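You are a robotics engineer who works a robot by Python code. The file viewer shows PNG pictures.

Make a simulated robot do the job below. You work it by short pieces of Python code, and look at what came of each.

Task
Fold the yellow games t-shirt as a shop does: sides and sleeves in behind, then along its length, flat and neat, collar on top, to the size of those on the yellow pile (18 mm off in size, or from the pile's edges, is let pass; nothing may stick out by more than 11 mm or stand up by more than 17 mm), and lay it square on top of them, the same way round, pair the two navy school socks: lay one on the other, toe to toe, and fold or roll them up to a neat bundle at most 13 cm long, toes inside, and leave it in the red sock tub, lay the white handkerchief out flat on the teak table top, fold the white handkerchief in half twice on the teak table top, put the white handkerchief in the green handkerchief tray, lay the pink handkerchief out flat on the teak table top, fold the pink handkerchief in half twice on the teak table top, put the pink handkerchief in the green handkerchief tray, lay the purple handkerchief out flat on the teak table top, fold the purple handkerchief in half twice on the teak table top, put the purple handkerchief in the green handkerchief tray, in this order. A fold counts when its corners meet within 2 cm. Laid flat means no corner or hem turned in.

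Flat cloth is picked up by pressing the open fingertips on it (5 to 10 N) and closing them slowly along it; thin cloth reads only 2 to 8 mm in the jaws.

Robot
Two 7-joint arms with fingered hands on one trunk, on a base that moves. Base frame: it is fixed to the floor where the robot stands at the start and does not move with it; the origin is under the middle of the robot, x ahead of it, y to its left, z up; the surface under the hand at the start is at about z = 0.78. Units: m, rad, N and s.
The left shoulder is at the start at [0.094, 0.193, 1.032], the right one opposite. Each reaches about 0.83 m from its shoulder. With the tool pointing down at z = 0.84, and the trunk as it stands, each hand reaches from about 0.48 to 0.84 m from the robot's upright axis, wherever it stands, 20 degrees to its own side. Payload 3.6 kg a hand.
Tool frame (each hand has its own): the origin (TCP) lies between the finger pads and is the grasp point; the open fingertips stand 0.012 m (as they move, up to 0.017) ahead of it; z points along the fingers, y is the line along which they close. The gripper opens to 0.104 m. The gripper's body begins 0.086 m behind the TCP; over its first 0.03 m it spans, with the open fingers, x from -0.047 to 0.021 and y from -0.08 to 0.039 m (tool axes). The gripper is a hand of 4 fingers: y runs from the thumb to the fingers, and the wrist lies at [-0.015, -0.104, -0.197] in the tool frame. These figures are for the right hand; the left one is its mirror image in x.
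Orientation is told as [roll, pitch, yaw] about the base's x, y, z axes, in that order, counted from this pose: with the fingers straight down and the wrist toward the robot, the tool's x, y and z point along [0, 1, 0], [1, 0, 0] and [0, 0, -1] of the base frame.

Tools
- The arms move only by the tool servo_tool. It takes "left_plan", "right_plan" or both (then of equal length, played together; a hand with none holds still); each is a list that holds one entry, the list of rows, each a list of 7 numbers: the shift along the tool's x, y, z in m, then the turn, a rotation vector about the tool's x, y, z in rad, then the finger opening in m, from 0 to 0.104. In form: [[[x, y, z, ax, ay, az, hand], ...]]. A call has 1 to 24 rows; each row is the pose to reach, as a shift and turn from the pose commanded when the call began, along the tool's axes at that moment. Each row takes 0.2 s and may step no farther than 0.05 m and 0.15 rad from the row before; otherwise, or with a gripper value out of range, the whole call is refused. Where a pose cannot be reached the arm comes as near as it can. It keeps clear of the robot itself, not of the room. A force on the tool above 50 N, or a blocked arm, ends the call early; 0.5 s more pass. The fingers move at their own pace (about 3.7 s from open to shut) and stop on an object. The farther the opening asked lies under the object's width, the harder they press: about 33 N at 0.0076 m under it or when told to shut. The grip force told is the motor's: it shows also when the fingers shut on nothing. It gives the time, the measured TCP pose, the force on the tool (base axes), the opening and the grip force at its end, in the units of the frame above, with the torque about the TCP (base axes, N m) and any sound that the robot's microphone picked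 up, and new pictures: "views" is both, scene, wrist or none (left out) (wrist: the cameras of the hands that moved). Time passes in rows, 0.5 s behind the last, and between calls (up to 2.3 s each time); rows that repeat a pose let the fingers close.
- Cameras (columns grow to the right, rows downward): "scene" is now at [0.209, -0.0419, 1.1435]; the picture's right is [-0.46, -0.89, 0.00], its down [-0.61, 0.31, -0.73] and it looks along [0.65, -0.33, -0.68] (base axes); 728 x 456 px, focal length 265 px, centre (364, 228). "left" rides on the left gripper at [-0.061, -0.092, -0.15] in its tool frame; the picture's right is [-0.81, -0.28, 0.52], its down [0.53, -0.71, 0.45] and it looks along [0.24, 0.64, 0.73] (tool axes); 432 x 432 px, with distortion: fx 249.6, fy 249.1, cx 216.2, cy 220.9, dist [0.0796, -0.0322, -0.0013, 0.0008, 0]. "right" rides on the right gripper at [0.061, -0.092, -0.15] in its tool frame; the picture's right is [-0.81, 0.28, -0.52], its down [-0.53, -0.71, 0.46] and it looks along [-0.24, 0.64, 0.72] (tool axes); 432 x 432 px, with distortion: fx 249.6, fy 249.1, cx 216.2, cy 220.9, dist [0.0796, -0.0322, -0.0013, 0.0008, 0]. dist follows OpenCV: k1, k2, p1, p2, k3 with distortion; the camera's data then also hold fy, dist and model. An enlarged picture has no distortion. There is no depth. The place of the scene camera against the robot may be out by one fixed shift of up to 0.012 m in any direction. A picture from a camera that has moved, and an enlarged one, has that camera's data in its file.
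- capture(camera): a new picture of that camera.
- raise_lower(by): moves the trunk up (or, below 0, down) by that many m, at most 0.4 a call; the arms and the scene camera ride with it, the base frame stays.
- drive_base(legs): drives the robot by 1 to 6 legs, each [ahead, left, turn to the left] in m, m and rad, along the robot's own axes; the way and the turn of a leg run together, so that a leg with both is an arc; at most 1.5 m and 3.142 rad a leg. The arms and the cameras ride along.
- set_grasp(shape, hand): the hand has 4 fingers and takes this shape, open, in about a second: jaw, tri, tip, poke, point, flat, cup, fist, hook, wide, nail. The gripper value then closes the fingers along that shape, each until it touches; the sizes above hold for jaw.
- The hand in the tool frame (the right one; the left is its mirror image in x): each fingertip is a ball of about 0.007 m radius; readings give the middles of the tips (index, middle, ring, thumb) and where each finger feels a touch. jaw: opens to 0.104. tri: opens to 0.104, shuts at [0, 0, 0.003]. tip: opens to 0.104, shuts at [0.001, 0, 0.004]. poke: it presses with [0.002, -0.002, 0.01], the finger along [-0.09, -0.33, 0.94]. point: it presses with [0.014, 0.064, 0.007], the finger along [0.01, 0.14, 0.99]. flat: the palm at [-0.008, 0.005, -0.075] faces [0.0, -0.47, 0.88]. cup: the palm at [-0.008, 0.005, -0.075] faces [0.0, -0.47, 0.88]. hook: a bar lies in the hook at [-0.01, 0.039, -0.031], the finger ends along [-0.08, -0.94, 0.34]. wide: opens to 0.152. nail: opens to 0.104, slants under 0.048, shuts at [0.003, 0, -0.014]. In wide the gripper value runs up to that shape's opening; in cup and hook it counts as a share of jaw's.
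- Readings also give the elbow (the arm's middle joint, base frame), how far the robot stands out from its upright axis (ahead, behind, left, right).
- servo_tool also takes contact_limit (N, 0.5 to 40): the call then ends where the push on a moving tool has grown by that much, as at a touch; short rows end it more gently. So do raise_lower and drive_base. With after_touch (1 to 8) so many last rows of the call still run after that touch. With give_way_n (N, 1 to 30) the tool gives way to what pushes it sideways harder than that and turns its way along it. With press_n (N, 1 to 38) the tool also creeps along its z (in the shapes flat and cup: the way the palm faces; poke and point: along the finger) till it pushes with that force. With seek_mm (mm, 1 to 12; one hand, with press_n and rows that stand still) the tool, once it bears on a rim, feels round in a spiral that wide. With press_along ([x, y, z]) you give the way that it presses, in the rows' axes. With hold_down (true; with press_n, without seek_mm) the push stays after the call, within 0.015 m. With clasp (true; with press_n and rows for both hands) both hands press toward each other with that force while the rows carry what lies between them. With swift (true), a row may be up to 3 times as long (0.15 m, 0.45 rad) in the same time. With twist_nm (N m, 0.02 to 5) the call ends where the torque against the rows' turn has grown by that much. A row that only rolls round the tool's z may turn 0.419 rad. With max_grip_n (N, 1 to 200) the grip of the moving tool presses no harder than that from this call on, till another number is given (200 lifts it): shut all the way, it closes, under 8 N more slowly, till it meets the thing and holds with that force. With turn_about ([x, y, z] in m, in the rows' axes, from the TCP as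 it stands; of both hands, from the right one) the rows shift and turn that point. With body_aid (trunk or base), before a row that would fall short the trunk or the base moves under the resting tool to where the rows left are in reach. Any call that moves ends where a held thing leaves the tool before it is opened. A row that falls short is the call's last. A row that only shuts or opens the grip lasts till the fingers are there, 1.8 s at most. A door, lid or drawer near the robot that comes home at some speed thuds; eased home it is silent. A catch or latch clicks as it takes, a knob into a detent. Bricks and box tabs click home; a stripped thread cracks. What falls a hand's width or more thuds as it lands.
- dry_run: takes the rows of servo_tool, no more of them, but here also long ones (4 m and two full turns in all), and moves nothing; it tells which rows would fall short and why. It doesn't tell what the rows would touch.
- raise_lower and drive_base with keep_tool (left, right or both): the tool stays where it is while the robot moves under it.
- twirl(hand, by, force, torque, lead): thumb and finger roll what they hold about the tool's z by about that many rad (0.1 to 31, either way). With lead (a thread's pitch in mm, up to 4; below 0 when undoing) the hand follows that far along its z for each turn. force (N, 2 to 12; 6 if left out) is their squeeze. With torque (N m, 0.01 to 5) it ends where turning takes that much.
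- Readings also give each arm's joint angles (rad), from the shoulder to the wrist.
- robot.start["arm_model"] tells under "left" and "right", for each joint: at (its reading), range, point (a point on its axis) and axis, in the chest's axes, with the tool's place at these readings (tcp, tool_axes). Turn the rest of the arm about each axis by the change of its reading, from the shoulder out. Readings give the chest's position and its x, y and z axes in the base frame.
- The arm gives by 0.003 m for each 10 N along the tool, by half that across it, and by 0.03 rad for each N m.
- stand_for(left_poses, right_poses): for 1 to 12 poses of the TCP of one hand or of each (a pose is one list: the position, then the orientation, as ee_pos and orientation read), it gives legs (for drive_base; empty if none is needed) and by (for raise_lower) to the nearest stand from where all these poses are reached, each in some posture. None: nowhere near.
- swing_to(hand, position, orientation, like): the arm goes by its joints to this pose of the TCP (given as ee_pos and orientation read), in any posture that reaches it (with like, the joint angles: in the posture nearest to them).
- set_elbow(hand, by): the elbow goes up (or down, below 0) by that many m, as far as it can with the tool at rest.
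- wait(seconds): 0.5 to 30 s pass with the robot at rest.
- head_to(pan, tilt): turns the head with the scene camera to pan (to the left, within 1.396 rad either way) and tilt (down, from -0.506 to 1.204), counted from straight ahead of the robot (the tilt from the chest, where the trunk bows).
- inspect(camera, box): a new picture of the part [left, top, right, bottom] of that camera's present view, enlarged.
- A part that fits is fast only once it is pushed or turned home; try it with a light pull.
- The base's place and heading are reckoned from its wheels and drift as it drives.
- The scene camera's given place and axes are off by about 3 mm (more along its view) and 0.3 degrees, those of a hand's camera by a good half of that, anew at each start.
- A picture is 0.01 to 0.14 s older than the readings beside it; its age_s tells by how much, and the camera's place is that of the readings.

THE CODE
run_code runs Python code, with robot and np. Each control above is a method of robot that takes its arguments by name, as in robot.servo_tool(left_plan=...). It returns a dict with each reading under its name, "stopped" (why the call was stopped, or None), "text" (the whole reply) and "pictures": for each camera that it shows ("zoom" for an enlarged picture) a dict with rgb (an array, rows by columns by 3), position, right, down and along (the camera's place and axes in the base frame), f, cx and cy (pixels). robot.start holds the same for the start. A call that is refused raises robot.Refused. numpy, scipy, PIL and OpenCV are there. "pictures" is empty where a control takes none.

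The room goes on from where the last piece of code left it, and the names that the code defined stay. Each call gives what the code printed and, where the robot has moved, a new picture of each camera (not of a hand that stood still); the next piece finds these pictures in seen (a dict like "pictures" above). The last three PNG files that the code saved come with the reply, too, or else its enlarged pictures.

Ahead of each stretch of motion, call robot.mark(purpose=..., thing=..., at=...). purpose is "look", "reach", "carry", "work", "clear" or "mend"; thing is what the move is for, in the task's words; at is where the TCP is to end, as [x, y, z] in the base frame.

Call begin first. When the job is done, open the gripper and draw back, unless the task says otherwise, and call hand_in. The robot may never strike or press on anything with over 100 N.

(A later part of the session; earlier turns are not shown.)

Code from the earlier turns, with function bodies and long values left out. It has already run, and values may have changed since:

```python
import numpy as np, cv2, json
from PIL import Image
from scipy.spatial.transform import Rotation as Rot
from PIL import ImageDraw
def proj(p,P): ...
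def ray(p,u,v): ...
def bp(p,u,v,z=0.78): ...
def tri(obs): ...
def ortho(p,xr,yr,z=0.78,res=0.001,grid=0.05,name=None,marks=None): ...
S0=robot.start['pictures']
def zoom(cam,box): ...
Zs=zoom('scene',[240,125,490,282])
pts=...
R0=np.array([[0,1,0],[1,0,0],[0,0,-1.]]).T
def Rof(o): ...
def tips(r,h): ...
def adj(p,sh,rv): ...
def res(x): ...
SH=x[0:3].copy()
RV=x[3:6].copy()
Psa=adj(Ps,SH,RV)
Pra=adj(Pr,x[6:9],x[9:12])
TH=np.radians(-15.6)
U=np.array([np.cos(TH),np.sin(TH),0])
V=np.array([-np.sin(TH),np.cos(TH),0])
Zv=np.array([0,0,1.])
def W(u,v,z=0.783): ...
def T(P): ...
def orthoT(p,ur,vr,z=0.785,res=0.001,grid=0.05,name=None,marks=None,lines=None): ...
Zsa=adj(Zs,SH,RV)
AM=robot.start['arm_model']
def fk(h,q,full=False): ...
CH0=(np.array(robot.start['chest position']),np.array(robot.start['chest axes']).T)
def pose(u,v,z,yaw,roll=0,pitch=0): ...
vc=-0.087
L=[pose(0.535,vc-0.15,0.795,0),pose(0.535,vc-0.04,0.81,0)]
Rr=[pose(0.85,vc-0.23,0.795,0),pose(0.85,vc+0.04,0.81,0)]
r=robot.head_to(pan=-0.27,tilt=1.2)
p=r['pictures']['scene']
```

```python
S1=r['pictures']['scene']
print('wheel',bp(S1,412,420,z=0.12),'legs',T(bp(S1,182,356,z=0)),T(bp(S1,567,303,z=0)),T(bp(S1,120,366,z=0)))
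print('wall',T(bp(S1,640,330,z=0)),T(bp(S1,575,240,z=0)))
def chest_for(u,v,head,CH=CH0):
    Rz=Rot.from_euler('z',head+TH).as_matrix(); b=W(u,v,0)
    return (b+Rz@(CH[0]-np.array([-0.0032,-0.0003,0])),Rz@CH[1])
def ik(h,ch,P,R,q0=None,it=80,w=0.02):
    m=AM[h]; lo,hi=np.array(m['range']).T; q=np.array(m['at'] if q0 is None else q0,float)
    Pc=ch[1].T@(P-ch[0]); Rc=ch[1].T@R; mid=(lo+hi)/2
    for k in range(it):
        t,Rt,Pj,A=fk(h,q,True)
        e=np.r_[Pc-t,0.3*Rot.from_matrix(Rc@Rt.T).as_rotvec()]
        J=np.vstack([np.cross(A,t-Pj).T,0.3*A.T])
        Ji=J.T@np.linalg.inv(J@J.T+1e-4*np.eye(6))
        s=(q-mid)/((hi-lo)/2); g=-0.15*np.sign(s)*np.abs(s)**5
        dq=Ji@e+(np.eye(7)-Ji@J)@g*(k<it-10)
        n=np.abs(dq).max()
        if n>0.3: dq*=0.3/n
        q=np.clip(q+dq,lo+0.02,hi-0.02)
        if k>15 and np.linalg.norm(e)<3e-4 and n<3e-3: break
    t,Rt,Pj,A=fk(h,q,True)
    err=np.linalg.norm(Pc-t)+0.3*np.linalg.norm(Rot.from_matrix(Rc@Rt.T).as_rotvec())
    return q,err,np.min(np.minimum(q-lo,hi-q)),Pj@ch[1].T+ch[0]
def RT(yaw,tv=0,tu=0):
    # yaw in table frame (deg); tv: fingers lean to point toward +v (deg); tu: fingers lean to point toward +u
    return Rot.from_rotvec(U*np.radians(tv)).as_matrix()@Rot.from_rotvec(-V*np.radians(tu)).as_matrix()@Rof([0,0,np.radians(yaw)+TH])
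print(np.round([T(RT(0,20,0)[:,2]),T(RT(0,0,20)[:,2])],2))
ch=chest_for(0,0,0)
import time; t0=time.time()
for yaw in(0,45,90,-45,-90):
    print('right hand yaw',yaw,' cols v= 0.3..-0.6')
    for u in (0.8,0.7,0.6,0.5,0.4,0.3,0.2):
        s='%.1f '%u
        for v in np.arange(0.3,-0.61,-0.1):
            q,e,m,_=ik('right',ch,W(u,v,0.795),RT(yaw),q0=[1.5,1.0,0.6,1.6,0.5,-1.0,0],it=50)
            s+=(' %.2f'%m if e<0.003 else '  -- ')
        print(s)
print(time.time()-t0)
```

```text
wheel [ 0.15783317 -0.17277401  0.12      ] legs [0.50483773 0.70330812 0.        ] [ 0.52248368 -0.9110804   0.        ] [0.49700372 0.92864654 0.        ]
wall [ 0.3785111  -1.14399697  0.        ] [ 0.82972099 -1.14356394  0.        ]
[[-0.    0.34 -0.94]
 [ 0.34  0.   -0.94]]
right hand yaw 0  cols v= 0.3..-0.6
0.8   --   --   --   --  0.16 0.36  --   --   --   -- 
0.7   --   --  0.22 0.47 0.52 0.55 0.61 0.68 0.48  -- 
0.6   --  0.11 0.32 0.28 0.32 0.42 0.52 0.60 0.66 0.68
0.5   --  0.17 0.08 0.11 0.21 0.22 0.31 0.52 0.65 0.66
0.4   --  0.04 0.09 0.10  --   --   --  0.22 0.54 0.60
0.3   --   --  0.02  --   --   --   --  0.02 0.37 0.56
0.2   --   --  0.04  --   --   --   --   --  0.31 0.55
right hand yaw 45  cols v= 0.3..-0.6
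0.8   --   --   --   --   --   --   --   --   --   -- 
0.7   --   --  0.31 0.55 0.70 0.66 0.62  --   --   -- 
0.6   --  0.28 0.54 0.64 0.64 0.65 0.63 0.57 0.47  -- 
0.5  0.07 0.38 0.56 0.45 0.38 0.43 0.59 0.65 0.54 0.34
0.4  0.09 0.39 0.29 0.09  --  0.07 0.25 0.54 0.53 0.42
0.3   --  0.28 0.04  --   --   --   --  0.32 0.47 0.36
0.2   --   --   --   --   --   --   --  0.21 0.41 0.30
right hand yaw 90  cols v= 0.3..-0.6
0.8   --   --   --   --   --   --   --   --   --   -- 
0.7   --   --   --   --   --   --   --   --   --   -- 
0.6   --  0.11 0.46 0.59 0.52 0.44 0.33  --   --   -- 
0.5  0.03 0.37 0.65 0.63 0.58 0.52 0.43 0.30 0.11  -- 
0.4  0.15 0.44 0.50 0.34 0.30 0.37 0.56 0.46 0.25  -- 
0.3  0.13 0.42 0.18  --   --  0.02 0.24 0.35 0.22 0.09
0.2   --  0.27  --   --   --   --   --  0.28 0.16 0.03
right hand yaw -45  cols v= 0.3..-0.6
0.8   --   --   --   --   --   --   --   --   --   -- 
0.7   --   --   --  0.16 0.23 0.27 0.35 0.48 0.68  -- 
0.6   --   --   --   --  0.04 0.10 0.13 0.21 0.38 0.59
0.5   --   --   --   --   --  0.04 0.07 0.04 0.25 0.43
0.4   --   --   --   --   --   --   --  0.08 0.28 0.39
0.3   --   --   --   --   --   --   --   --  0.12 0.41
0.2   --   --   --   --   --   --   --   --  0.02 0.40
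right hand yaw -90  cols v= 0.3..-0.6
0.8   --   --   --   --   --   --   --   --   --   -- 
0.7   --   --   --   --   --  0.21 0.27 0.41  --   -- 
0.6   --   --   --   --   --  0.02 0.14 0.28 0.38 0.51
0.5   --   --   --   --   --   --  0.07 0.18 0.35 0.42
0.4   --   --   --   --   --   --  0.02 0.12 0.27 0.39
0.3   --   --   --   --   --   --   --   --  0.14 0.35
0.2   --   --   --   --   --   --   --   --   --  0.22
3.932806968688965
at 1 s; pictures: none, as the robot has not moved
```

```python
def rodr(a,t):
    K=np.array([[0,-a[2],a[1]],[a[2],0,-a[0]],[-a[1],a[0],0]]); return np.eye(3)+np.sin(t)*K+(1-np.cos(t))*K@K
for h in AM:
    m=AM[h]; m['A']=np.array(m['axis'])/np.linalg.norm(m['axis'],axis=1)[:,None]; m['P']=np.array(m['point'])
    m['K']=[np.array([[0,-a[2],a[1]],[a[2],0,-a[0]],[-a[1],a[0],0]]) for a in m['A']]; m['K2']=[k@k for k in m['K']]
    m['T']=np.array(m['tcp']); m['Rt']=Rot.from_matrix(np.array(m['tool_axes']).T).as_matrix()
I3=np.eye(3)
def fk(h,q,full=False):
    m=AM[h]; R=I3; t=np.zeros(3); P=np.empty((7,3));A=np.empty((7,3))
    for i in range(7):
        p=m['P'][i]; P[i]=R@p+t; A[i]=R@m['A'][i]; d=q[i]-m['at'][i]
        R=R@(I3+np.sin(d)*m['K'][i]+(1-np.cos(d))*m['K2'][i]); t=P[i]-R@p
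    return (R@m['T']+t,R@m['Rt'],P,A) if full else (R@m['T']+t,R@m['Rt'])
SEED={'right':[[1.5,1.0,0.6,1.6,0.5,-1.0,0],[0.84,1.66,0.64,2.0,1.73,-1.7,0.5],[2.67,0.4,1.346,1.946,-1.475,-1.773,-1.518],[2.2,1.2,0.8,1.8,1.5,-1.2,1.5]]}
print(AM['left']['at'],AM['right']['at'])
# mirror check
q=np.array(AM['right']['at'])
import itertools
tr,Rr_=fk('right',q)
best=sorted((np.linalg.norm(fk('left',q*np.array(s))[0]-tr*[1,-1,1])+np.linalg.norm(fk('left',q*np.array(s))[1][:,1]-Rr_[:,1]*[1,-1,1]),s) for s in itertools.product([1,-1],repeat=7))[:3]
print(best)
```

```text
[2.67192, 0.40003, -1.34547, 1.94657, 1.47445, -1.77378, 1.51826] [0.8395, 1.6619, 0.64054, 2.00765, 1.73206, -1.71583, 0.4962]
[(np.float64(0.00021549990664970206), (1, 1, 1, 1, 1, 1, 1)), (np.float64(0.18441472736868636), (-1, 1, 1, 1, -1, 1, -1)), (np.float64(0.3699394013020694), (-1, 1, -1, -1, -1, 1, 1))]
at 1 s; pictures: none, as the robot has not moved
```

```python
SEEDS=[[1.5,1.0,0.6,1.6,0.5,-1.0,0],[0.84,1.66,0.64,2.0,1.73,-1.7,0.5],[2.67,0.4,-1.346,1.946,1.475,-1.773,1.518],[2.2,1.0,-0.8,1.8,1.0,-1.4,-0.5]]
def ikm(h,ch,P,R,seeds=SEEDS):
    best=None
    for s in seeds:
        q,e,m,Pj=ik(h,ch,P,R,q0=s,it=45)
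        sc=m if e<0.003 else -e
        if best is None or sc>best[0]: best=(sc,q,Pj)
    return best
t0=time.time()
for dz in(0,0.1):
  ch=chest_for(0,0,0); ch=(ch[0]+[0,0,dz],ch[1])
  for yaw in(0,45,90):
    print('dz',dz,'right hand yaw',yaw,' cols v= 0.3..-0.5')
    for u in (0.8,0.7,0.65,0.6,0.4,0.35,0.3,0.25):
        s='%.2f '%u
        for v in np.arange(0.3,-0.51,-0.1):
            m=ikm('right',ch,W(u,v,0.795),RT(yaw))[0]
            s+=(' %.2f'%m if m>0 else '  -- ')
        print(s)
print(time.time()-t0)
```

```text
dz 0 right hand yaw 0  cols v= 0.3..-0.5
0.80   --   --   --   --  0.16 0.36  --   --   -- 
0.70   --   --  0.30 0.62 0.82 0.90 0.98 0.98 0.48
0.65   --   --  0.42 0.68 0.74 0.84 0.95 1.02 0.97
0.60   --  0.14 0.49 0.60 0.66 0.63 0.71 0.90 1.05
0.40   --  0.15 0.32 0.10  --   --   --  0.22 0.54
0.35   --  0.07 0.27  --   --   --   --  0.11 0.44
0.30   --   --  0.21  --   --   --   --  0.02 0.37
0.25   --   --  0.06  --   --   --   --   --  0.33
dz 0 right hand yaw 45  cols v= 0.3..-0.5
0.80   --   --   --   --   --   --   --   --   -- 
0.70   --   --  0.38 0.68 0.90 0.94 0.78  --   -- 
0.65   --  0.20 0.55 0.82 1.00 0.99 0.92 0.78  -- 
0.60   --  0.33 0.65 0.88 0.82 0.87 0.99 0.87 0.57
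0.40  0.09 0.41 0.29 0.09  --  0.07 0.25 0.54 0.66
0.35  0.06 0.36 0.16  --   --   --  0.11 0.42 0.64
0.30   --  0.27 0.04  --   --   --   --  0.32 0.49
0.25   --  0.16  --   --   --   --   --  0.25 0.43
dz 0 right hand yaw 90  cols v= 0.3..-0.5
0.80   --   --   --   --   --   --   --   --   -- 
0.70   --   --   --   --   --   --   --   --   -- 
0.65   --   --  0.26 0.60 0.60 0.48  --   --   -- 
0.60   --  0.14 0.52 0.75 0.68 0.58 0.44  --   -- 
0.40  0.17 0.50 0.50 0.34 0.30 0.37 0.56 0.60 0.37
0.35  0.17 0.49 0.33 0.16 0.11 0.19 0.39 0.63 0.44
0.30  0.14 0.45 0.18  --   --  0.02 0.24 0.55 0.48
0.25  0.09 0.36 0.05  --   --   --  0.12 0.44 0.48
dz 0.1 right hand yaw 0  cols v= 0.3..-0.5
0.80   --   --   --   --   --   --   --   --   -- 
0.70   --   --  0.22 0.58 0.84 1.05 1.12 0.89  -- 
0.65   --   --  0.38 0.69 0.89 0.97 1.05 1.15 0.82
0.60   --  0.10 0.47 0.71 0.76 0.73 0.81 1.00 1.14
0.40   --  0.16 0.29 0.22 0.05  --  0.11 0.33 0.64
0.35   --  0.10 0.20 0.10  --   --   --  0.22 0.55
0.30   --  0.03 0.15 0.02  --   --   --  0.14 0.48
0.25   --   --  0.17  --   --   --   --  0.09 0.44
dz 0.1 right hand yaw 45  cols v= 0.3..-0.5
0.80   --   --   --   --   --   --   --   --   -- 
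0.70   --   --  0.29 0.63 0.84 0.87 0.58  --   -- 
0.65   --  0.10 0.51 0.79 1.01 1.17 1.05 0.62  -- 
0.60   --  0.29 0.62 0.90 0.92 0.97 1.12 0.92 0.16
0.40  0.10 0.42 0.40 0.21 0.13 0.19 0.36 0.64 0.61
0.35  0.09 0.40 0.27 0.06  --  0.04 0.23 0.52 0.58
0.30  0.06 0.36 0.17  --   --   --  0.12 0.43 0.57
0.25   --  0.28 0.09  --   --   --  0.04 0.36 0.54
dz 0.1 right hand yaw 90  cols v= 0.3..-0.5
0.80   --   --   --   --   --   --   --   --   -- 
0.70   --   --   --   --   --   --   --   --   -- 
0.65   --   --   --  0.51 0.65 0.48  --   --   -- 
0.60   --   --  0.47 0.74 0.82 0.71 0.55  --   -- 
0.40  0.16 0.49 0.60 0.45 0.40 0.48 0.66 0.69 0.56
0.35  0.17 0.50 0.44 0.27 0.23 0.30 0.49 0.62 0.53
0.30  0.17 0.48 0.29 0.12 0.06 0.15 0.35 0.63 0.53
0.25  0.14 0.45 0.17  --   --   --  0.23 0.54 0.58
12.181278705596924
at 1 s; pictures: none, as the robot has not moved
```

```python
LAST=dict(r)
def upd(r):
    global LAST
    for k,v in r.items():
        if k not in('pictures',): LAST[k]=v
    return r
def brief(r=None):
    r=r or LAST
    print('t',r.get('time_s'),'stopped',r.get('stopped'))
    for h in('left','right'):
        if h+'_ee_pos' in r:
            print(' ',h,'T',np.round(T(r[h+'_ee_pos']),4),'ori',np.round(np.degrees(r[h+'_orientation'])-[0,0,np.degrees(TH)],1),'F',r[h+'_contact_force'],'open',r[h+'_opening'],'grip',r[h+'_gripper_force'],'q',r[h+'_joint angles'])
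    known=('time_s','left_','right_','trunk travel','robot x','stands out','chest ','head pan')
    for l in r['text'].split('\n'):
        if not l.startswith(known) or 'touch' in l: print('  >',l)
def base_T():
    x,y,hd=LAST['robot x, y, heading']; t=T([x,y,0]); return t[0],t[1],np.degrees(hd-TH)
def leg_to(u,v,head=0):
    x,y,hd=LAST['robot x, y, heading']; d=W(u,v,0)[:2]-[x,y]; th=np.radians(head)+TH-hd
    a=-(hd+th/2); c,s=np.cos(a),np.sin(a); k=1 if abs(th)<1e-4 else (th/2)/np.sin(th/2)
    return [float(k*(c*d[0]-s*d[1])),float(k*(s*d[0]+c*d[1])),float(th)]
robot.mark(purpose='reach',thing='yellow games t-shirt',at=list(W(0.85,-0.32,0.80)))
r=upd(robot.drive_base(legs=[leg_to(0.21,-0.087)])); brief(r); print(base_T())
r=upd(robot.raise_lower(by=0.08)); print(r['text'])
```

```text
t 3.2 stopped None
  left T [ 0.671  -0.0921  1.0458] ori [0.  0.1 0. ] F [-0.1, -0.1, 0.0] open 0.1037 grip 0.1 q [2.672, 0.4, -1.346, 1.946, 1.475, -1.773, 1.518]
  right T [ 0.6024 -0.4611  1.0799] ori [0. 0. 0.] F [0.0, 0.0, -0.1] open 0.1037 grip 0.1 q [0.84, 1.662, 0.641, 2.007, 1.731, -1.716, 0.496]
(np.float64(0.20867955476733976), np.float64(-0.08698628295372118), np.float64(0.07284375195468916))
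time_s: 4.8
left_ee_pos: [0.6216, -0.2698, 1.1251]
left_orientation: [0.0, 0.004, -0.271]
left_contact_force: [-0.2, -0.3, 0.1]
left_ft_torque: [0.04, -0.02, 0.02]
left_opening: 0.1037
left_gripper_force: 0.0
left_shape: jaw
left_fingertips: [[-0.006, 0.0583, 0.0033], [0.0111, 0.0593, 0.0032], [0.0281, 0.0606, 0.0001], [0.0001, -0.0587, 0.0021]]
left_joint angles: [2.365, 0.311, -1.082, 1.894, 1.279, -2.011, 1.421]
left_elbow: [0.609, 0.016, 1.19]
right_ee_pos: [0.4564, -0.6066, 1.1598]
right_orientation: [0.0, 0.002, -0.272]
right_contact_force: [0.1, 0.1, -0.2]
right_ft_torque: [-0.03, 0.0, -0.03]
right_opening: 0.1037
right_gripper_force: 0.1
right_shape: jaw
right_fingertips: [[0.006, 0.0581, 0.0031], [-0.0103, 0.0582, 0.0042], [-0.0281, 0.0586, 0.0001], [-0.0002, -0.0586, 0.0015]]
right_joint angles: [0.89, 1.772, 0.424, 1.962, 1.785, -1.592, 0.466]
right_elbow: [0.123, -0.637, 1.185]
trunk travel left (down, up): [-0.34, 0.196]
robot x, y, heading: [0.178, -0.1403, -0.271]
stands out: [0.54, 0.28, 0.33, 0.57]
chest position: [0.239, -0.1544, 1.1177]
chest axes: [[0.8145, -0.2275, -0.5337], [0.2691, 0.9631, 0.0001], [0.514, -0.1437, 0.8457]]
head pan, tilt: [-0.394, 0.93]
at 5 s; pictures: scene, right, left
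```

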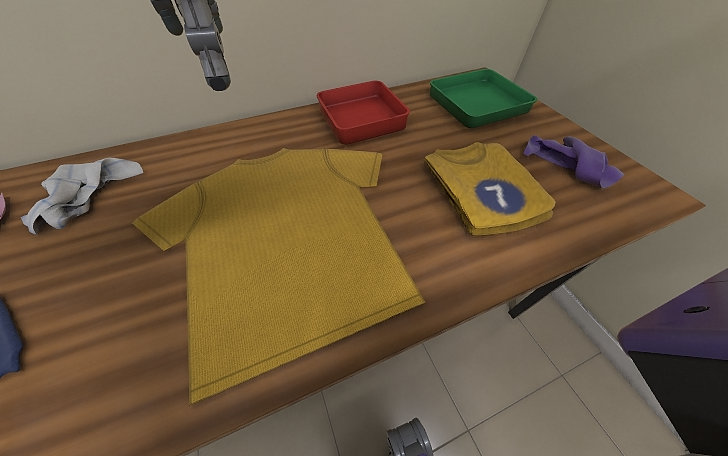

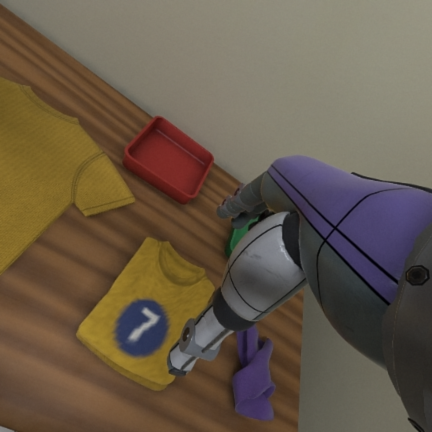

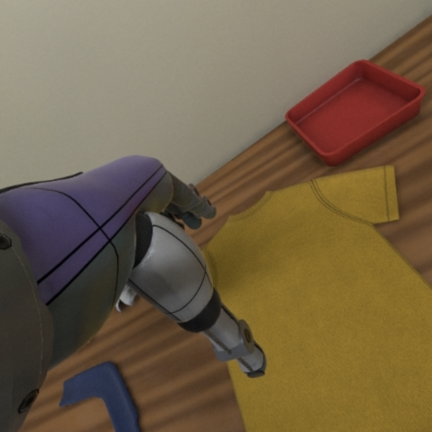

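```python
S2=dict(seen)
Zs2=zoom('scene',[70,135,500,405])
Ps2=zoom('scene',[405,132,575,240])
Pr2=zoom('right',[65,225,235,395])
Zl2=zoom('left',[200,140,432,372])
def sc(p):
    hd=LAST['robot x, y, heading'][2]; Rz=Rot.from_euler('z',hd).as_matrix()
    return adj(p,Rz@SH,Rz@RV)
orthoT(sc(Zs2),(0.48,1.04),(-0.42,0.24),z=0.788,res=0.0008,name='o1.png')
a=orthoT(sc(Ps2),(0.53,0.84),(-0.66,-0.36),z=0.822,res=0.0005,name='a.png')
b=orthoT(Pr2,(0.53,0.84),(-0.66,-0.36),z=0.822,res=0.0005,name='b.png')
import os
def hcat(fs,name):
    ims=[Image.open(f).convert('RGB') for f in fs]; I=Image.new('RGB',(sum(i.width for i in ims),max(i.height for i in ims))); x=0
    for i in ims: I.paste(i,(x,0)); x+=i.width
    for f in fs: os.remove(f)
    I.save(name)
hcat(['a.png','b.png'],'o2.png')
orthoT(Zl2,(0.48,1.04),(-0.42,0.24),z=0.788,res=0.0008,name='o3.png')
```

```text
at 5 s; pictures: o1.png, o2.png, o3.png
```

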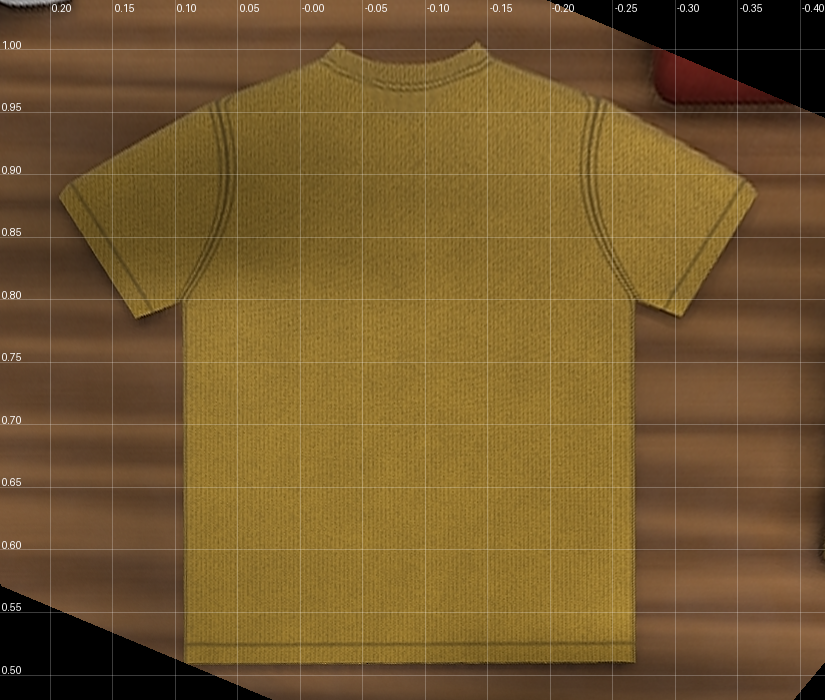

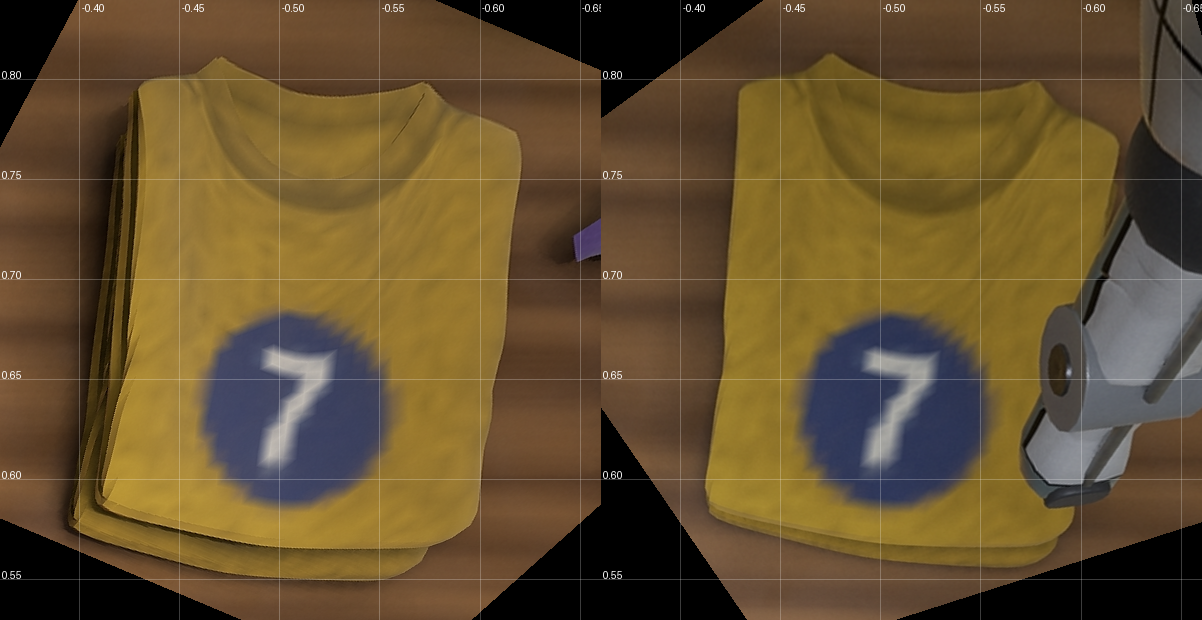

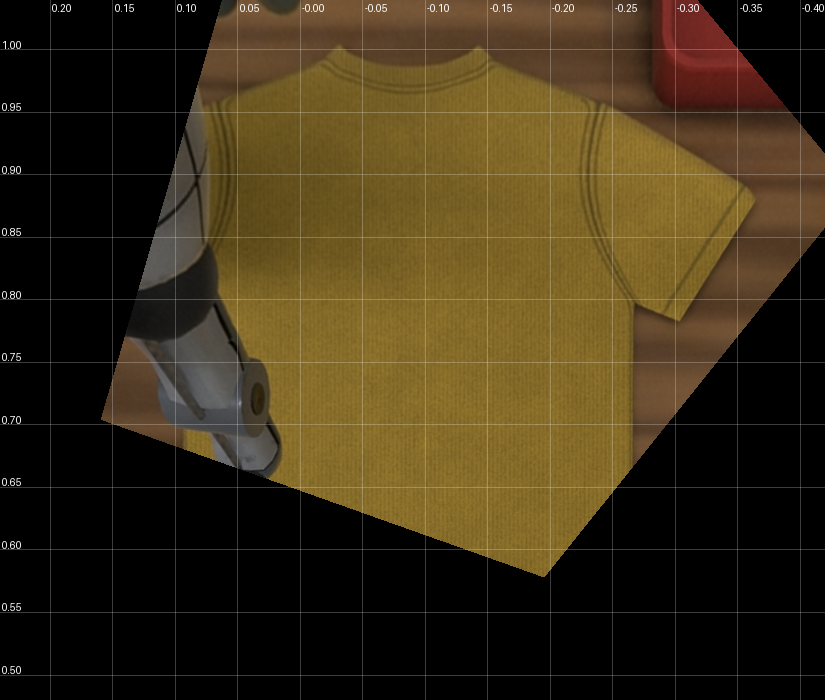

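```python
from scipy.spatial.transform import Slerp
from scipy.interpolate import CubicSpline, PchipInterpolator
CMD={}   # opening last commanded
for h in('left','right'): CMD[h]=0.104
def cur(h):
    return np.array(LAST[h+'_ee_pos']),Rof(LAST[h+'_orientation'])
def cmdpose(h):
    P,R=cur(h); F=np.array(LAST[h+'_contact_force'])
    if np.linalg.norm(F)>2.5:
        z=R[:,2]; Fz=(F@z)*z; P=P-0.0003*Fz-0.00015*(F-Fz)
    return P,R
def rows_of(h,poses):
    P0,R0_=cmdpose(h)
    return [[*map(float,R0_.T@(P-P0)),*map(float,Rot.from_matrix(R0_.T@R).as_rotvec()),float(np.clip(g,0,0.152))] for P,R,g in poses]
def ease(s,k=0.6): return (1-k)*s+k*(0.5-0.5*np.cos(np.pi*s))
def curve(h,keys,start=None):
    # keys: list of (s,P,R,open); None keeps the previous value
    P,R=cur(h) if start is None else start[:2]; g=CMD[h] if start is None else start[2]
    S=[0];Ps_=[P];Rs=[R];G=[g]
    for s,p,r_,o in keys:
        S.append(s);Ps_.append(Ps_[-1] if p is None else np.array(p));Rs.append(Rs[-1] if r_ is None else r_);G.append(G[-1] if o is None else o)
    fp=PchipInterpolator(S,np.array(Ps_)); sl=Slerp(S,Rot.from_matrix(np.array(Rs)))
    return lambda s:(fp(min(s,S[-1])),sl(min(s,S[-1])).as_matrix(),float(np.interp(s,S,G)))
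def sample(f,n,k=0.6): return [f(ease((i+1)/n,k)) for i in range(n)]
def steps(h,poses):
    P,R=cur(h); a=b=0
    for p,r_,g in poses:
        a=max(a,np.linalg.norm(p-P)); b=max(b,np.linalg.norm(Rot.from_matrix(R.T@r_).as_rotvec())); P,R=p,r_
    return a,b
def auto(fs,vmax=0.042,wmax=0.135,nmin=3,k=0.6):
    for n in range(nmin,72):
        out={h:sample(f,n,k) for h,f in fs.items()}
        if all(steps(h,p)[0]<=vmax and steps(h,p)[1]<=wmax for h,p in out.items()): break
    return out
def run(pl,quiet=False,**kw):
    n=len(next(iter(pl.values()))); nc=-(-n//24); sz=-(-n//nc)
    for i in range(0,n,sz):
        a={h+'_plan':[rows_of(h,p[i:i+sz])] for h,p in pl.items()}
        r=upd(robot.servo_tool(**a,**kw))
        for h,p in pl.items(): CMD[h]=p[i:i+sz][-1][2]
        if r['stopped']: break
    if not quiet:
        brief(r)
        for h,p in pl.items(): print('  err',h,np.round(T(cur(h)[0]-p[-1][0]),4),round(np.linalg.norm(Rot.from_matrix(cur(h)[1].T@p[-1][1]).as_rotvec()),3))
    return r
def dry(pl):
    n=len(next(iter(pl.values()))); idx=np.unique(np.round(np.linspace(0,n-1,min(n,24))).astype(int))
    r=robot.dry_run(**{h+'_plan':[rows_of(h,[p[i] for i in idx])] for h,p in pl.items()}); print(r['text']); return r
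def chest(): return np.array(LAST['chest position']),np.array(LAST['chest axes']).T
def margins(h,poses,ch=None,q=None):
    q=np.array(LAST[h+'_joint angles']) if q is None else q; o=[]
    for P,R,g in poses:
        q,e,m,Pj=ik(h,ch or chest(),P,R,q0=q,it=40); o.append(round(m,2) if e<0.003 else -round(e,3))
    return [float(x) for x in o]
vc=-0.087; ZT=0.783
nS=np.array([0.524,0.852])
gL0=0.036; gR0=0.042
# hem: thumb (inner) at 0.05 from the edge, fingers on the edge
hemP=(0.531,vc-0.179+(gL0+0.014)/2)
e0=np.array([0.840,-0.3375]); slvP=e0+nS*(0.004+(gR0+0.014)/2)
print(hemP,slvP)
fL=curve('left',[(0.65,W(hemP[0]+0.01,hemP[1]+0.01,0.90),RT(-80),gL0),(1,W(*hemP,0.812),RT(-90),gL0)])
fR=curve('right',[(0.65,W(slvP[0]-0.02,slvP[1]-0.01,0.91),RT(55),gR0),(1,W(*slvP,0.812),RT(58.4),gR0)])
app=auto({'left':fL,'right':fR}); print(len(app['left']))
def arc(u0,v0,v1,z0,z1,hh,Rf,g=0):
    def f(s):
        a=np.pi*s; return W(u0,(v0+v1)/2+(v0-v1)/2*np.cos(a),z0+(z1-z0)*s+hh*np.sin(a)),Rf(s),g
    return f
aL=sample(arc(0.531,-0.225,-0.137,0.80,0.817,0.03,lambda s:RT(-90,-45*s)),8)
aR=sample(arc(0.864,-0.298,-0.075,0.80,0.815,0.075,lambda s:RT(58.4+30*s,-15*s)),8)
print(margins('left',app['left']+aL)); print(margins('right',app['right']+aR))
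dry({'left':app['left']+aL,'right':app['right']+aR});
```

```text
(0.531, -0.24100000000000002) [ 0.856768 -0.310236]
22
[0.27, 0.31, 0.35, 0.38, 0.41, 0.37, 0.34, 0.32, 0.3, 0.3, 0.31, 0.33, 0.36, 0.39, 0.4, 0.41, 0.43, 0.44, 0.46, 0.47, 0.48, 0.49, 0.43, 0.37, 0.3, 0.25, 0.25, 0.29, 0.34, 0.39]
[0.55, 0.54, 0.55, 0.56, 0.59, 0.62, 0.59, 0.54, 0.49, 0.44, 0.39, 0.34, 0.29, 0.26, 0.23, 0.21, 0.19, 0.18, 0.16, 0.14, 0.13, 0.12, 0.08, 0.06, -0.03, -0.125, -0.224, -0.301, -0.347, -0.367]
right hand would fall short: row 20, 21, 22, 23, 24 (row 20: joint 2 at its end (1 is at the shoulder); short by 0.005 m and 0.017 rad; the last pose is in reach with the trunk moved by -0.05 m; with body_aid the robot looks for a place from which the rows are in reach)
left fingertips at the last pose, as now bent (base frame): [[0.458, -0.314, 0.856], [0.473, -0.32, 0.856], [0.49, -0.322, 0.86], [0.486, -0.235, 0.774]]
right fingertips at the last pose, as now bent (base frame): [[0.823, -0.249, 0.798], [0.84, -0.254, 0.797], [0.856, -0.258, 0.801], [0.795, -0.359, 0.829]]
at 5 s; pictures: scene
```

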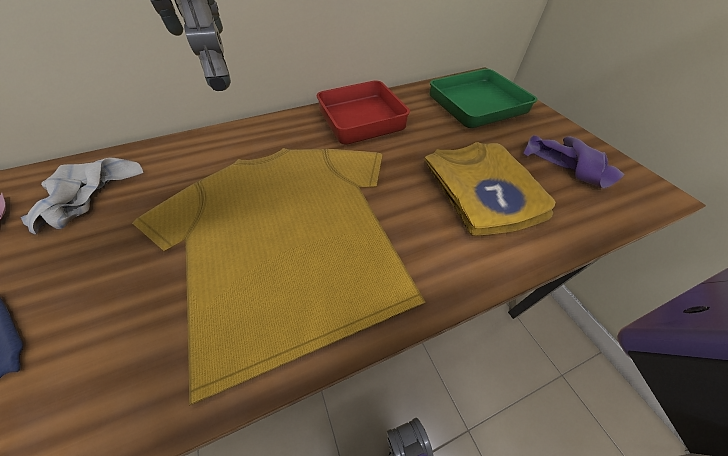

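```python
q=np.array(LAST['right_joint angles'])
for P,R,g in (app['right']+aR)[::2]:
    q,e,m,Pj=ik('right',chest(),P,R,q0=q,it=40); print(np.round(T(P),3),np.round(q,2),round(e,3),np.round(T(Pj[3]),2))
print()
for P,R,g in [app['right'][-1]]+aR[1::2]:
    for s in SEEDS:
        q,e,m,Pj=ik('right',chest(),P,R,q0=s,it=80); print(np.round(T(P),3),np.round(q,2),round(e,3),round(m,2),np.round(T(Pj[3]),2))
    print()
```

```text
[ 0.614 -0.454  1.15 ] [ 0.94  1.86  0.27  1.97  1.84 -1.45  0.43] 0.0 [ 0.28 -0.57  1.21]
[ 0.647 -0.435  1.124] [ 0.74  1.9   0.33  1.96  1.85 -1.28  0.38] 0.0 [ 0.3  -0.57  1.22]
[ 0.688 -0.409  1.088] [ 0.41  1.93  0.51  1.93  1.84 -1.12  0.3 ] 0.0 [ 0.33 -0.56  1.22]
[ 0.734 -0.382  1.047] [ 0.03  1.99  0.73  1.83  1.86 -0.98  0.15] 0.0 [ 0.38 -0.55  1.22]
[ 0.777 -0.355  1.004] [-0.31  2.08  0.93  1.68  1.93 -0.89 -0.07] 0.0 [ 0.43 -0.54  1.2 ]
[ 0.812 -0.334  0.96 ] [-0.56  2.18  1.07  1.5   2.05 -0.85 -0.37] 0.0 [ 0.47 -0.52  1.18]
[ 0.834 -0.322  0.919] [-0.76  2.28  1.18  1.31  2.18 -0.89 -0.69] 0.0 [ 0.51 -0.5   1.15]
[ 0.844 -0.316  0.884] [-0.86  2.33  1.22  1.21  2.22 -0.88 -0.82] 0.0 [ 0.52 -0.48  1.13]
[ 0.851 -0.313  0.855] [-0.93  2.37  1.23  1.14  2.25 -0.86 -0.9 ] 0.0 [ 0.53 -0.47  1.12]
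[ 0.855 -0.311  0.833] [-0.99  2.4   1.24  1.08  2.27 -0.85 -0.96] 0.0 [ 0.54 -0.47  1.1 ]
[ 0.857 -0.31   0.817] [-1.02  2.42  1.25  1.04  2.29 -0.84 -1.  ] 0.0 [ 0.54 -0.46  1.09]
[ 0.864 -0.295  0.818] [-1.03  2.48  1.27  0.99  2.27 -0.88 -1.02] 0.0 [ 0.55 -0.45  1.09]
[ 0.864 -0.242  0.87 ] [-0.96  2.55  1.34  1.01  2.14 -1.02 -0.93] 0.03 [ 0.56 -0.43  1.11]
[ 0.864 -0.131  0.875] [-0.99  2.55  1.45  0.99  1.96 -1.12 -0.81] 0.224 [ 0.56 -0.43  1.11]
[ 0.864 -0.078  0.831] [-1.06  2.55  1.46  0.96  1.89 -1.14 -0.83] 0.347 [ 0.56 -0.43  1.09]

[ 0.857 -0.31   0.812] [ 1.55  0.57 -0.64  1.03  1.34 -1.33 -0.88] 0.0 0.68 [ 0.53 -0.43  0.98]
[ 0.857 -0.31   0.812] [-1.02  2.43  1.22  1.03  2.32 -0.83 -1.02] 0.0 0.13 [ 0.54 -0.46  1.09]
[ 0.857 -0.31   0.812] [ 1.71  0.69 -1.07  1.03  1.65 -1.14 -0.86] 0.0 0.87 [ 0.53 -0.45  1.01]
[ 0.857 -0.31   0.812] [ 1.66  0.66 -0.95  1.03  1.57 -1.19 -0.86] 0.0 0.82 [ 0.53 -0.45  1.  ]

[ 0.864 -0.279  0.845] [ 1.69  0.53 -0.79  1.    1.39 -1.36 -0.87] 0.0 0.64 [ 0.55 -0.42  1.  ]
[ 0.864 -0.279  0.845] [-0.98  2.51  1.27  1.    2.24 -0.94 -0.99] 0.0 0.06 [ 0.56 -0.44  1.11]
[ 0.864 -0.279  0.845] [ 1.82  0.61 -1.14  1.    1.65 -1.21 -0.87] 0.0 0.79 [ 0.55 -0.43  1.04]
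[ 0.864 -0.279  0.845] [ 1.76  0.58 -0.98  1.    1.54 -1.28 -0.87] 0.0 0.73 [ 0.55 -0.43  1.02]

[ 0.864 -0.187  0.882] [ 1.86  0.37 -0.99  0.95  1.43 -1.41 -0.83] 0.0 0.6 [ 0.58 -0.37  1.04]
[ 0.864 -0.187  0.882] [-0.96  2.55  1.41  1.    2.04 -1.08 -0.86] 0.125 0.02 [ 0.56 -0.43  1.11]
[ 0.864 -0.187  0.882] [ 1.96  0.41 -1.24  0.95  1.64 -1.3  -0.82] 0.0 0.71 [ 0.58 -0.38  1.07]
[ 0.864 -0.187  0.882] [ 1.89  0.38 -1.06  0.95  1.49 -1.38 -0.82] 0.0 0.63 [ 0.58 -0.37  1.05]

[ 0.864 -0.094  0.854] [ 1.92  0.03 -1.02  0.59  1.34 -1.41 -1.  ] 0.0 0.43 [ 0.6  -0.26  1.05]
[ 0.864 -0.094  0.854] [-1.03  2.55  1.46  0.98  1.91 -1.13 -0.81] 0.301 0.02 [ 0.56 -0.43  1.1 ]
[ 0.864 -0.094  0.854] [ 1.98  0.06 -1.27  0.59  1.59 -1.33 -0.99] 0.0 0.46 [ 0.6  -0.27  1.07]
[ 0.864 -0.094  0.854] [ 1.94  0.05 -1.12  0.59  1.44 -1.38 -0.99] 0.0 0.45 [ 0.6  -0.27  1.06]

[ 0.864 -0.075  0.815] [ 1.89 -0.1  -0.95  0.39  1.22 -1.4  -1.16] 0.013 0.3 [ 0.59 -0.22  1.05]
[ 0.864 -0.075  0.815] [-1.08  2.55  1.45  0.94  1.88 -1.15 -0.87] 0.367 0.02 [ 0.56 -0.43  1.08]
[ 0.864 -0.075  0.815] [ 1.99 -0.21 -1.19  0.1   1.51 -1.35 -1.31] 0.01 0.06 [ 0.59 -0.19  1.07]
[ 0.864 -0.075  0.815] [ 1.92 -0.08 -1.1   0.4   1.38 -1.37 -1.15] 0.013 0.32 [ 0.59 -0.23  1.05]
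at 5 s; pictures: none, as the robot has not moved
```

```python
def eul(R): return [float(a) for a in Rot.from_matrix(R@R0.T).as_euler('xyz')]
Pw=W(slvP[0]-0.02,slvP[1]-0.012,0.90); Rw=RT(55)
q,e,m,Pj=ik('right',chest(),Pw,Rw,q0=[1.71,0.69,-1.07,1.03,1.65,-1.14,-0.86]); print(np.round(q,2),e,m)
q0=np.array(LAST['right_joint angles']); ch=chest()
for s in np.linspace(0,1,6): print(np.round(T(ch[1]@fk('right',q0+(q-q0)*s)[0]+ch[0]),3))
robot.mark(purpose='reach',thing='yellow games t-shirt',at=list(W(*slvP,0.80)))
r=upd(robot.swing_to(hand='right',position=list(map(float,Pw)),orientation=eul(Rw),like=list(map(float,q)))); brief(r)
fL=curve('left',[(0.65,W(hemP[0]+0.01,hemP[1]+0.01,0.90),RT(-80),gL0),(1,W(*hemP,0.814),RT(-90),gL0)])
fR=curve('right',[(0.7,W(slvP[0]-0.004,slvP[1]-0.002,0.85),RT(58.4),gR0),(1,W(*slvP,0.814),RT(58.4),gR0)])
app=auto({'left':fL,'right':fR}); print(len(app['left']))
aR=sample(arc(0.864,-0.298,-0.075,0.80,0.815,0.075,lambda s:RT(58.4+17*s,-8*s)),8)
d=dry({'left':app['left']+aL,'right':app['right']+aR})
if 'short' not in d['text']:
    r=run(app,views='both'); print(r['left_fingertips'],r['right_fingertips'])
```

```text
[ 1.81  0.82 -1.03  1.26  1.63 -1.25 -0.63] 1.1329158320817695e-05 0.7596716509030563
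[ 0.602 -0.462  1.16 ]
[ 0.64  -0.491  1.106]
[ 0.689 -0.486  1.042]
[ 0.743 -0.447  0.981]
[ 0.793 -0.386  0.932]
[ 0.837 -0.322  0.9  ]
t 7.5 stopped None
  left T [ 0.671  -0.0928  1.1257] ori [0.  0.1 0. ] F [-0.2, 0.0, 0.0] open 0.1037 grip 0.1 q [2.36, 0.311, -1.079, 1.895, 1.276, -2.014, 1.419]
  right T [ 0.8374 -0.3226  0.8996] ori [ 0.2  0.1 55. ] F [0.0, -0.1, 0.0] open 0.1037 grip 0.2 q [1.813, 0.813, -1.044, 1.246, 1.644, -1.243, -0.641]
22
every row is in reach
left fingertips at the last pose, as now bent (base frame): [[0.457, -0.314, 0.856], [0.473, -0.32, 0.856], [0.49, -0.322, 0.86], [0.486, -0.235, 0.774]]
right fingertips at the last pose, as now bent (base frame): [[0.836, -0.252, 0.805], [0.851, -0.26, 0.804], [0.866, -0.268, 0.809], [0.782, -0.355, 0.821]]
t 12.3 stopped None
  left T [ 0.5313 -0.2404  0.8142] ori [  0.    0.2 -90.1] F [0.0, -0.2, 0.0] open 0.0338 grip 0.0 q [1.885, 0.225, -1.667, 2.023, 1.107, -0.923, 0.304]
  right T [ 0.8571 -0.3098  0.8143] ori [-0.1 -0.2 58.5] F [0.1, 0.0, -0.2] open 0.0414 grip 0.1 q [1.703, 0.681, -1.04, 1.033, 1.637, -1.15, -0.86]
  > left joints allow a turn about the tool's z of: [2.443, -2.269]
  > right joints allow a turn about the tool's z of: [2.793, -0.524]
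  err left [0.0003 0.0006 0.0002] 0.004
  err right [0.0003 0.0004 0.0003] 0.005
[[-0.0065, 0.0255, 0.0039], [0.0111, 0.0241, 0.0042], [0.0265, 0.0261, -0.0001], [0.0009, -0.0255, 0.0028]] [[0.0062, 0.0276, 0.0029], [-0.0114, 0.027, 0.0043], [-0.0264, 0.0294, 0.0004], [0.0, -0.0279, 0.0029]]
at 12 s; pictures: scene, right, left
```

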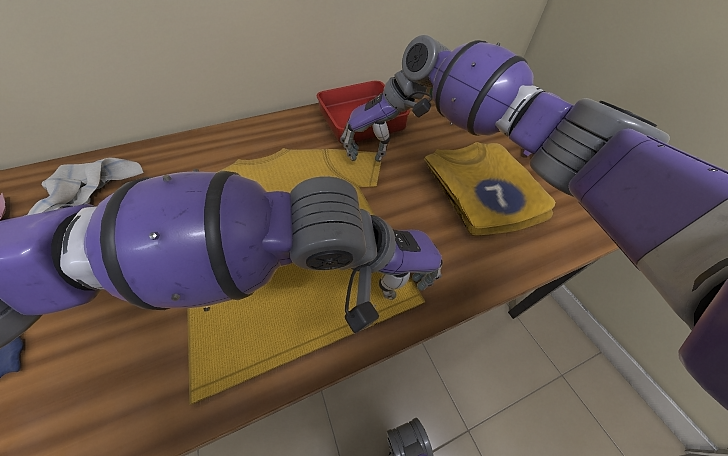

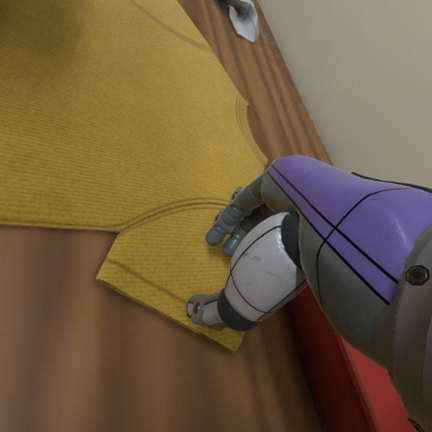

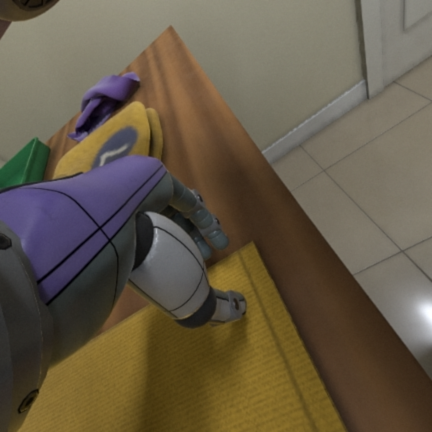

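```python
def tipsT(h): return np.array([T(p) for p in tips(LAST,h)])
def around(cam,P,half=0.06):
    p=seen[cam] if cam in seen else robot.capture(camera=cam)['pictures'][cam]
    c=proj(p,P); d=np.linalg.norm(P-p['position']); w=p['f']*half/d*1.15
    H,Wd=p['rgb'].shape[:2]
    return zoom(cam,[int(max(0,c[0]-w)),int(max(0,c[1]-w)),int(min(Wd,c[0]+w)),int(min(H,c[1]+w))])
print(np.round(tipsT('left'),3),np.round(tipsT('right'),3))
orthoT(seen['left'],(0.46,0.62),(-0.31,-0.15),z=0.787,res=0.0004,grid=0.02,name='a.png',marks=tipsT('left'))
orthoT(seen['right'],(0.77,0.93),(-0.39,-0.23),z=0.787,res=0.0004,grid=0.02,name='b.png',marks=tipsT('right'))
hcat(['a.png','b.png'],'o1.png')
```

```text
[[ 0.525 -0.266  0.81 ]
 [ 0.542 -0.264  0.81 ]
 [ 0.558 -0.267  0.814]
 [ 0.532 -0.215  0.812]] [[ 0.866 -0.283  0.811]
 [ 0.881 -0.293  0.81 ]
 [ 0.895 -0.299  0.814]
 [ 0.843 -0.334  0.811]]
Traceback (most recent call last):
  File "code18", line 9, in <module>
    orthoT(seen['left'],(0.46,0.62),(-0.31,-0.15),z=0.787,res=0.0004,grid=0.02,name='a.png',marks=tipsT('left'))
    ~~~~~~^^^^^^^^^^^^^^^^^^^^^^^^^^^^^^^^^^^^^^^^^^^^^^^^^^^^^^^^^^^^^^^^^^^^^^^^^^^^^^^^^^^^^^^^^^^^^^^^^^^^^^
  File "code7", line 25, in orthoT
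    for m in (marks or []):
              ^^^^^^^^^^^
ValueError: The truth value of an array with more than one element is ambiguous. Use a.any() or a.all()
at 12 s; pictures: none, as the robot has not moved
```

```python
def tipsT(h): return [T(p) for p in tips(LAST,h)]
orthoT(seen['left'],(0.46,0.62),(-0.31,-0.15),z=0.787,res=0.0004,grid=0.02,name='a.png',marks=tipsT('left'))
orthoT(seen['right'],(0.77,0.93),(-0.39,-0.23),z=0.787,res=0.0004,grid=0.02,name='b.png',marks=tipsT('right'))
hcat(['a.png','b.png'],'o1.png')
```

```text
at 12 s; pictures: o1.png
```

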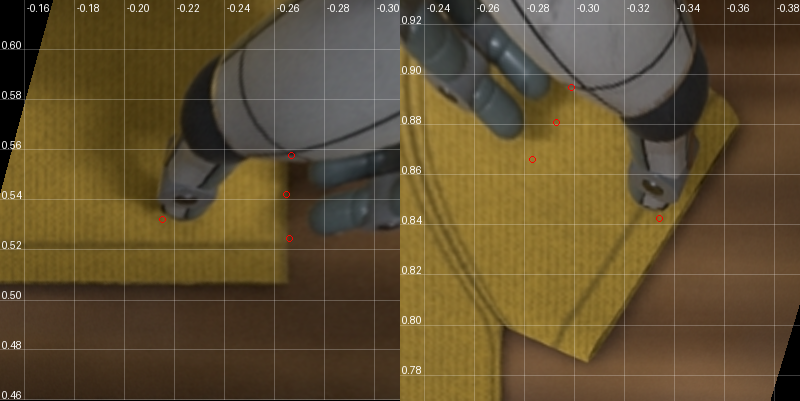

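```python
def hold(h,n,dP=np.zeros(3),g=None,m=2):
    P,R=cmdpose(h); return [(P+dP*min(1,(i+1)/m),R,CMD[h] if g is None else g) for i in range(n)]
robot.mark(purpose='reach',thing='yellow games t-shirt',at=list(W(*slvP,0.797)))
r=run({'left':hold('left',6,W(0,0.003,-0.013)),'right':hold('right',6,W(0,0,-0.013))},press_n=7,views='wrist')
print(np.round(tipsT('left'),4),np.round(tipsT('right'),4))
```

```text
t 14.0 stopped None
  left T [ 0.5307 -0.2381  0.7927] ori [  0.   -0.1 -90.1] F [-0.2, -0.8, 6.4] open 0.0376 grip 0.1 q [1.84, 0.234, -1.695, 2.004, 1.058, -0.894, 0.288]
  right T [ 0.857  -0.3099  0.7931] ori [-0.2 -0.3 58.5] F [-1.0, 0.0, 8.4] open 0.0422 grip 0.0 q [1.669, 0.663, -1.031, 0.997, 1.634, -1.121, -0.901]
  > left joints allow a turn about the tool's z of: [2.443, -2.443]
  > right joints allow a turn about the tool's z of: [2.793, -0.349]
  err left [-0.0006 -0.0007 -0.0085] 0.006
  err right [-0.0001 -0.     -0.0082] 0.002
[[ 0.5241 -0.2636  0.7889]
 [ 0.5417 -0.2622  0.7885]
 [ 0.5571 -0.2642  0.7929]
 [ 0.5313 -0.2122  0.7907]] [[ 0.8661 -0.2831  0.7903]
 [ 0.8808 -0.2928  0.789 ]
 [ 0.8949 -0.2986  0.793 ]
 [ 0.841  -0.3345  0.7906]]
at 14 s; pictures: scene, right, left
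```

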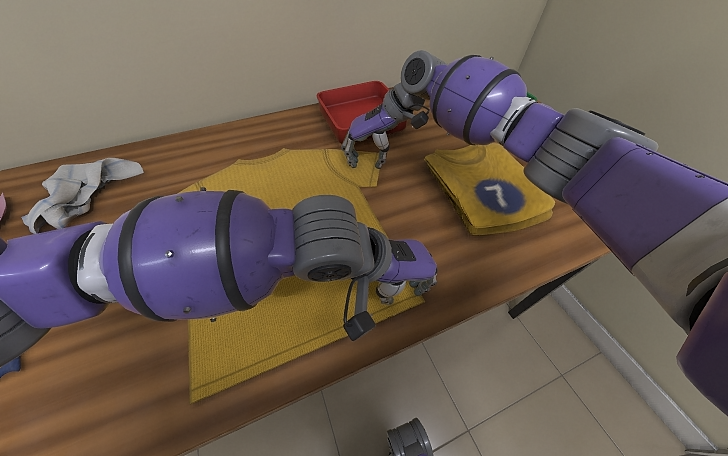

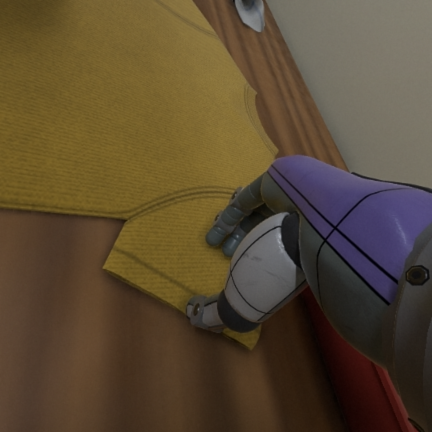

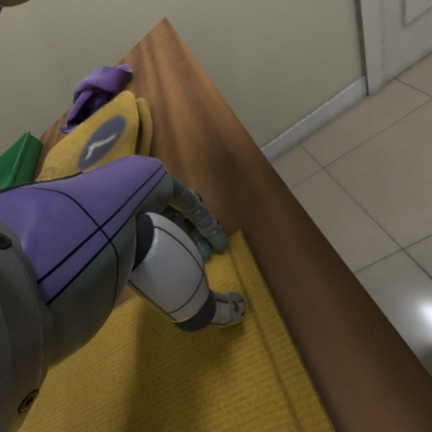

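```python
def closing(h,n,side,gend=0.007,rate=0.005):
    # side=+1: the fingers stay in place (TCP moves along +y), -1: the thumb stays, 0: symmetric
    P,R=cmdpose(h); g0=LAST[h+'_opening']; out=[]
    for i in range(n):
        g=g0-rate*(i+1); y=R[:,1].copy(); y[2]=0
        out.append((P+side*y*(g0-max(g,gend))/2,R,g if g>0.0125 else 0.0))
    return out
robot.mark(purpose='work',thing='yellow games t-shirt',at=list(W(0.864,-0.298,0.793)))
r=run({'left':closing('left',10,-1),'right':closing('right',10,+1)},press_n=7,views='wrist')
print(np.round(tipsT('left'),4),np.round(tipsT('right'),4))
def handzoom(h): return zoom(h,[140,170,300,350] if h=='right' else [140,170,300,350])
handzoom('left');handzoom('right');
```

```text
t 16.5 stopped None
  left T [ 0.5317 -0.2235  0.793 ] ori [  0.1  -0.5 -90.1] F [1.7, -2.2, 9.4] open 0.003 grip 32.8 q [1.836, 0.288, -1.695, 2.046, 1.054, -0.885, 0.276]
  right T [ 0.867  -0.2951  0.7929] ori [-0.1 -0.6 58.4] F [0.3, -1.4, 8.2] open 0.0041 grip 33.8 q [1.684, 0.611, -1.033, 0.944, 1.62, -1.117, -0.902]
  > left joints allow a turn about the tool's z of: [2.967, -2.443]
  > right joints allow a turn about the tool's z of: [2.793, -0.349]
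  err left [ 0.001  -0.0009  0.0022] 0.007
  err right [ 0.0007 -0.0003  0.0023] 0.007
[[ 0.5249 -0.2343  0.7887]
 [ 0.5422 -0.2293  0.7901]
 [ 0.5582 -0.2271  0.793 ]
 [ 0.5298 -0.2232  0.7947]] [[ 0.8672 -0.2807  0.7885]
 [ 0.8818 -0.2966  0.7902]
 [ 0.8917 -0.3065  0.7916]
 [ 0.8652 -0.2934  0.7942]]
at 17 s; pictures: scene, right, left, 032_zoom.png, 033_zoom.png
```

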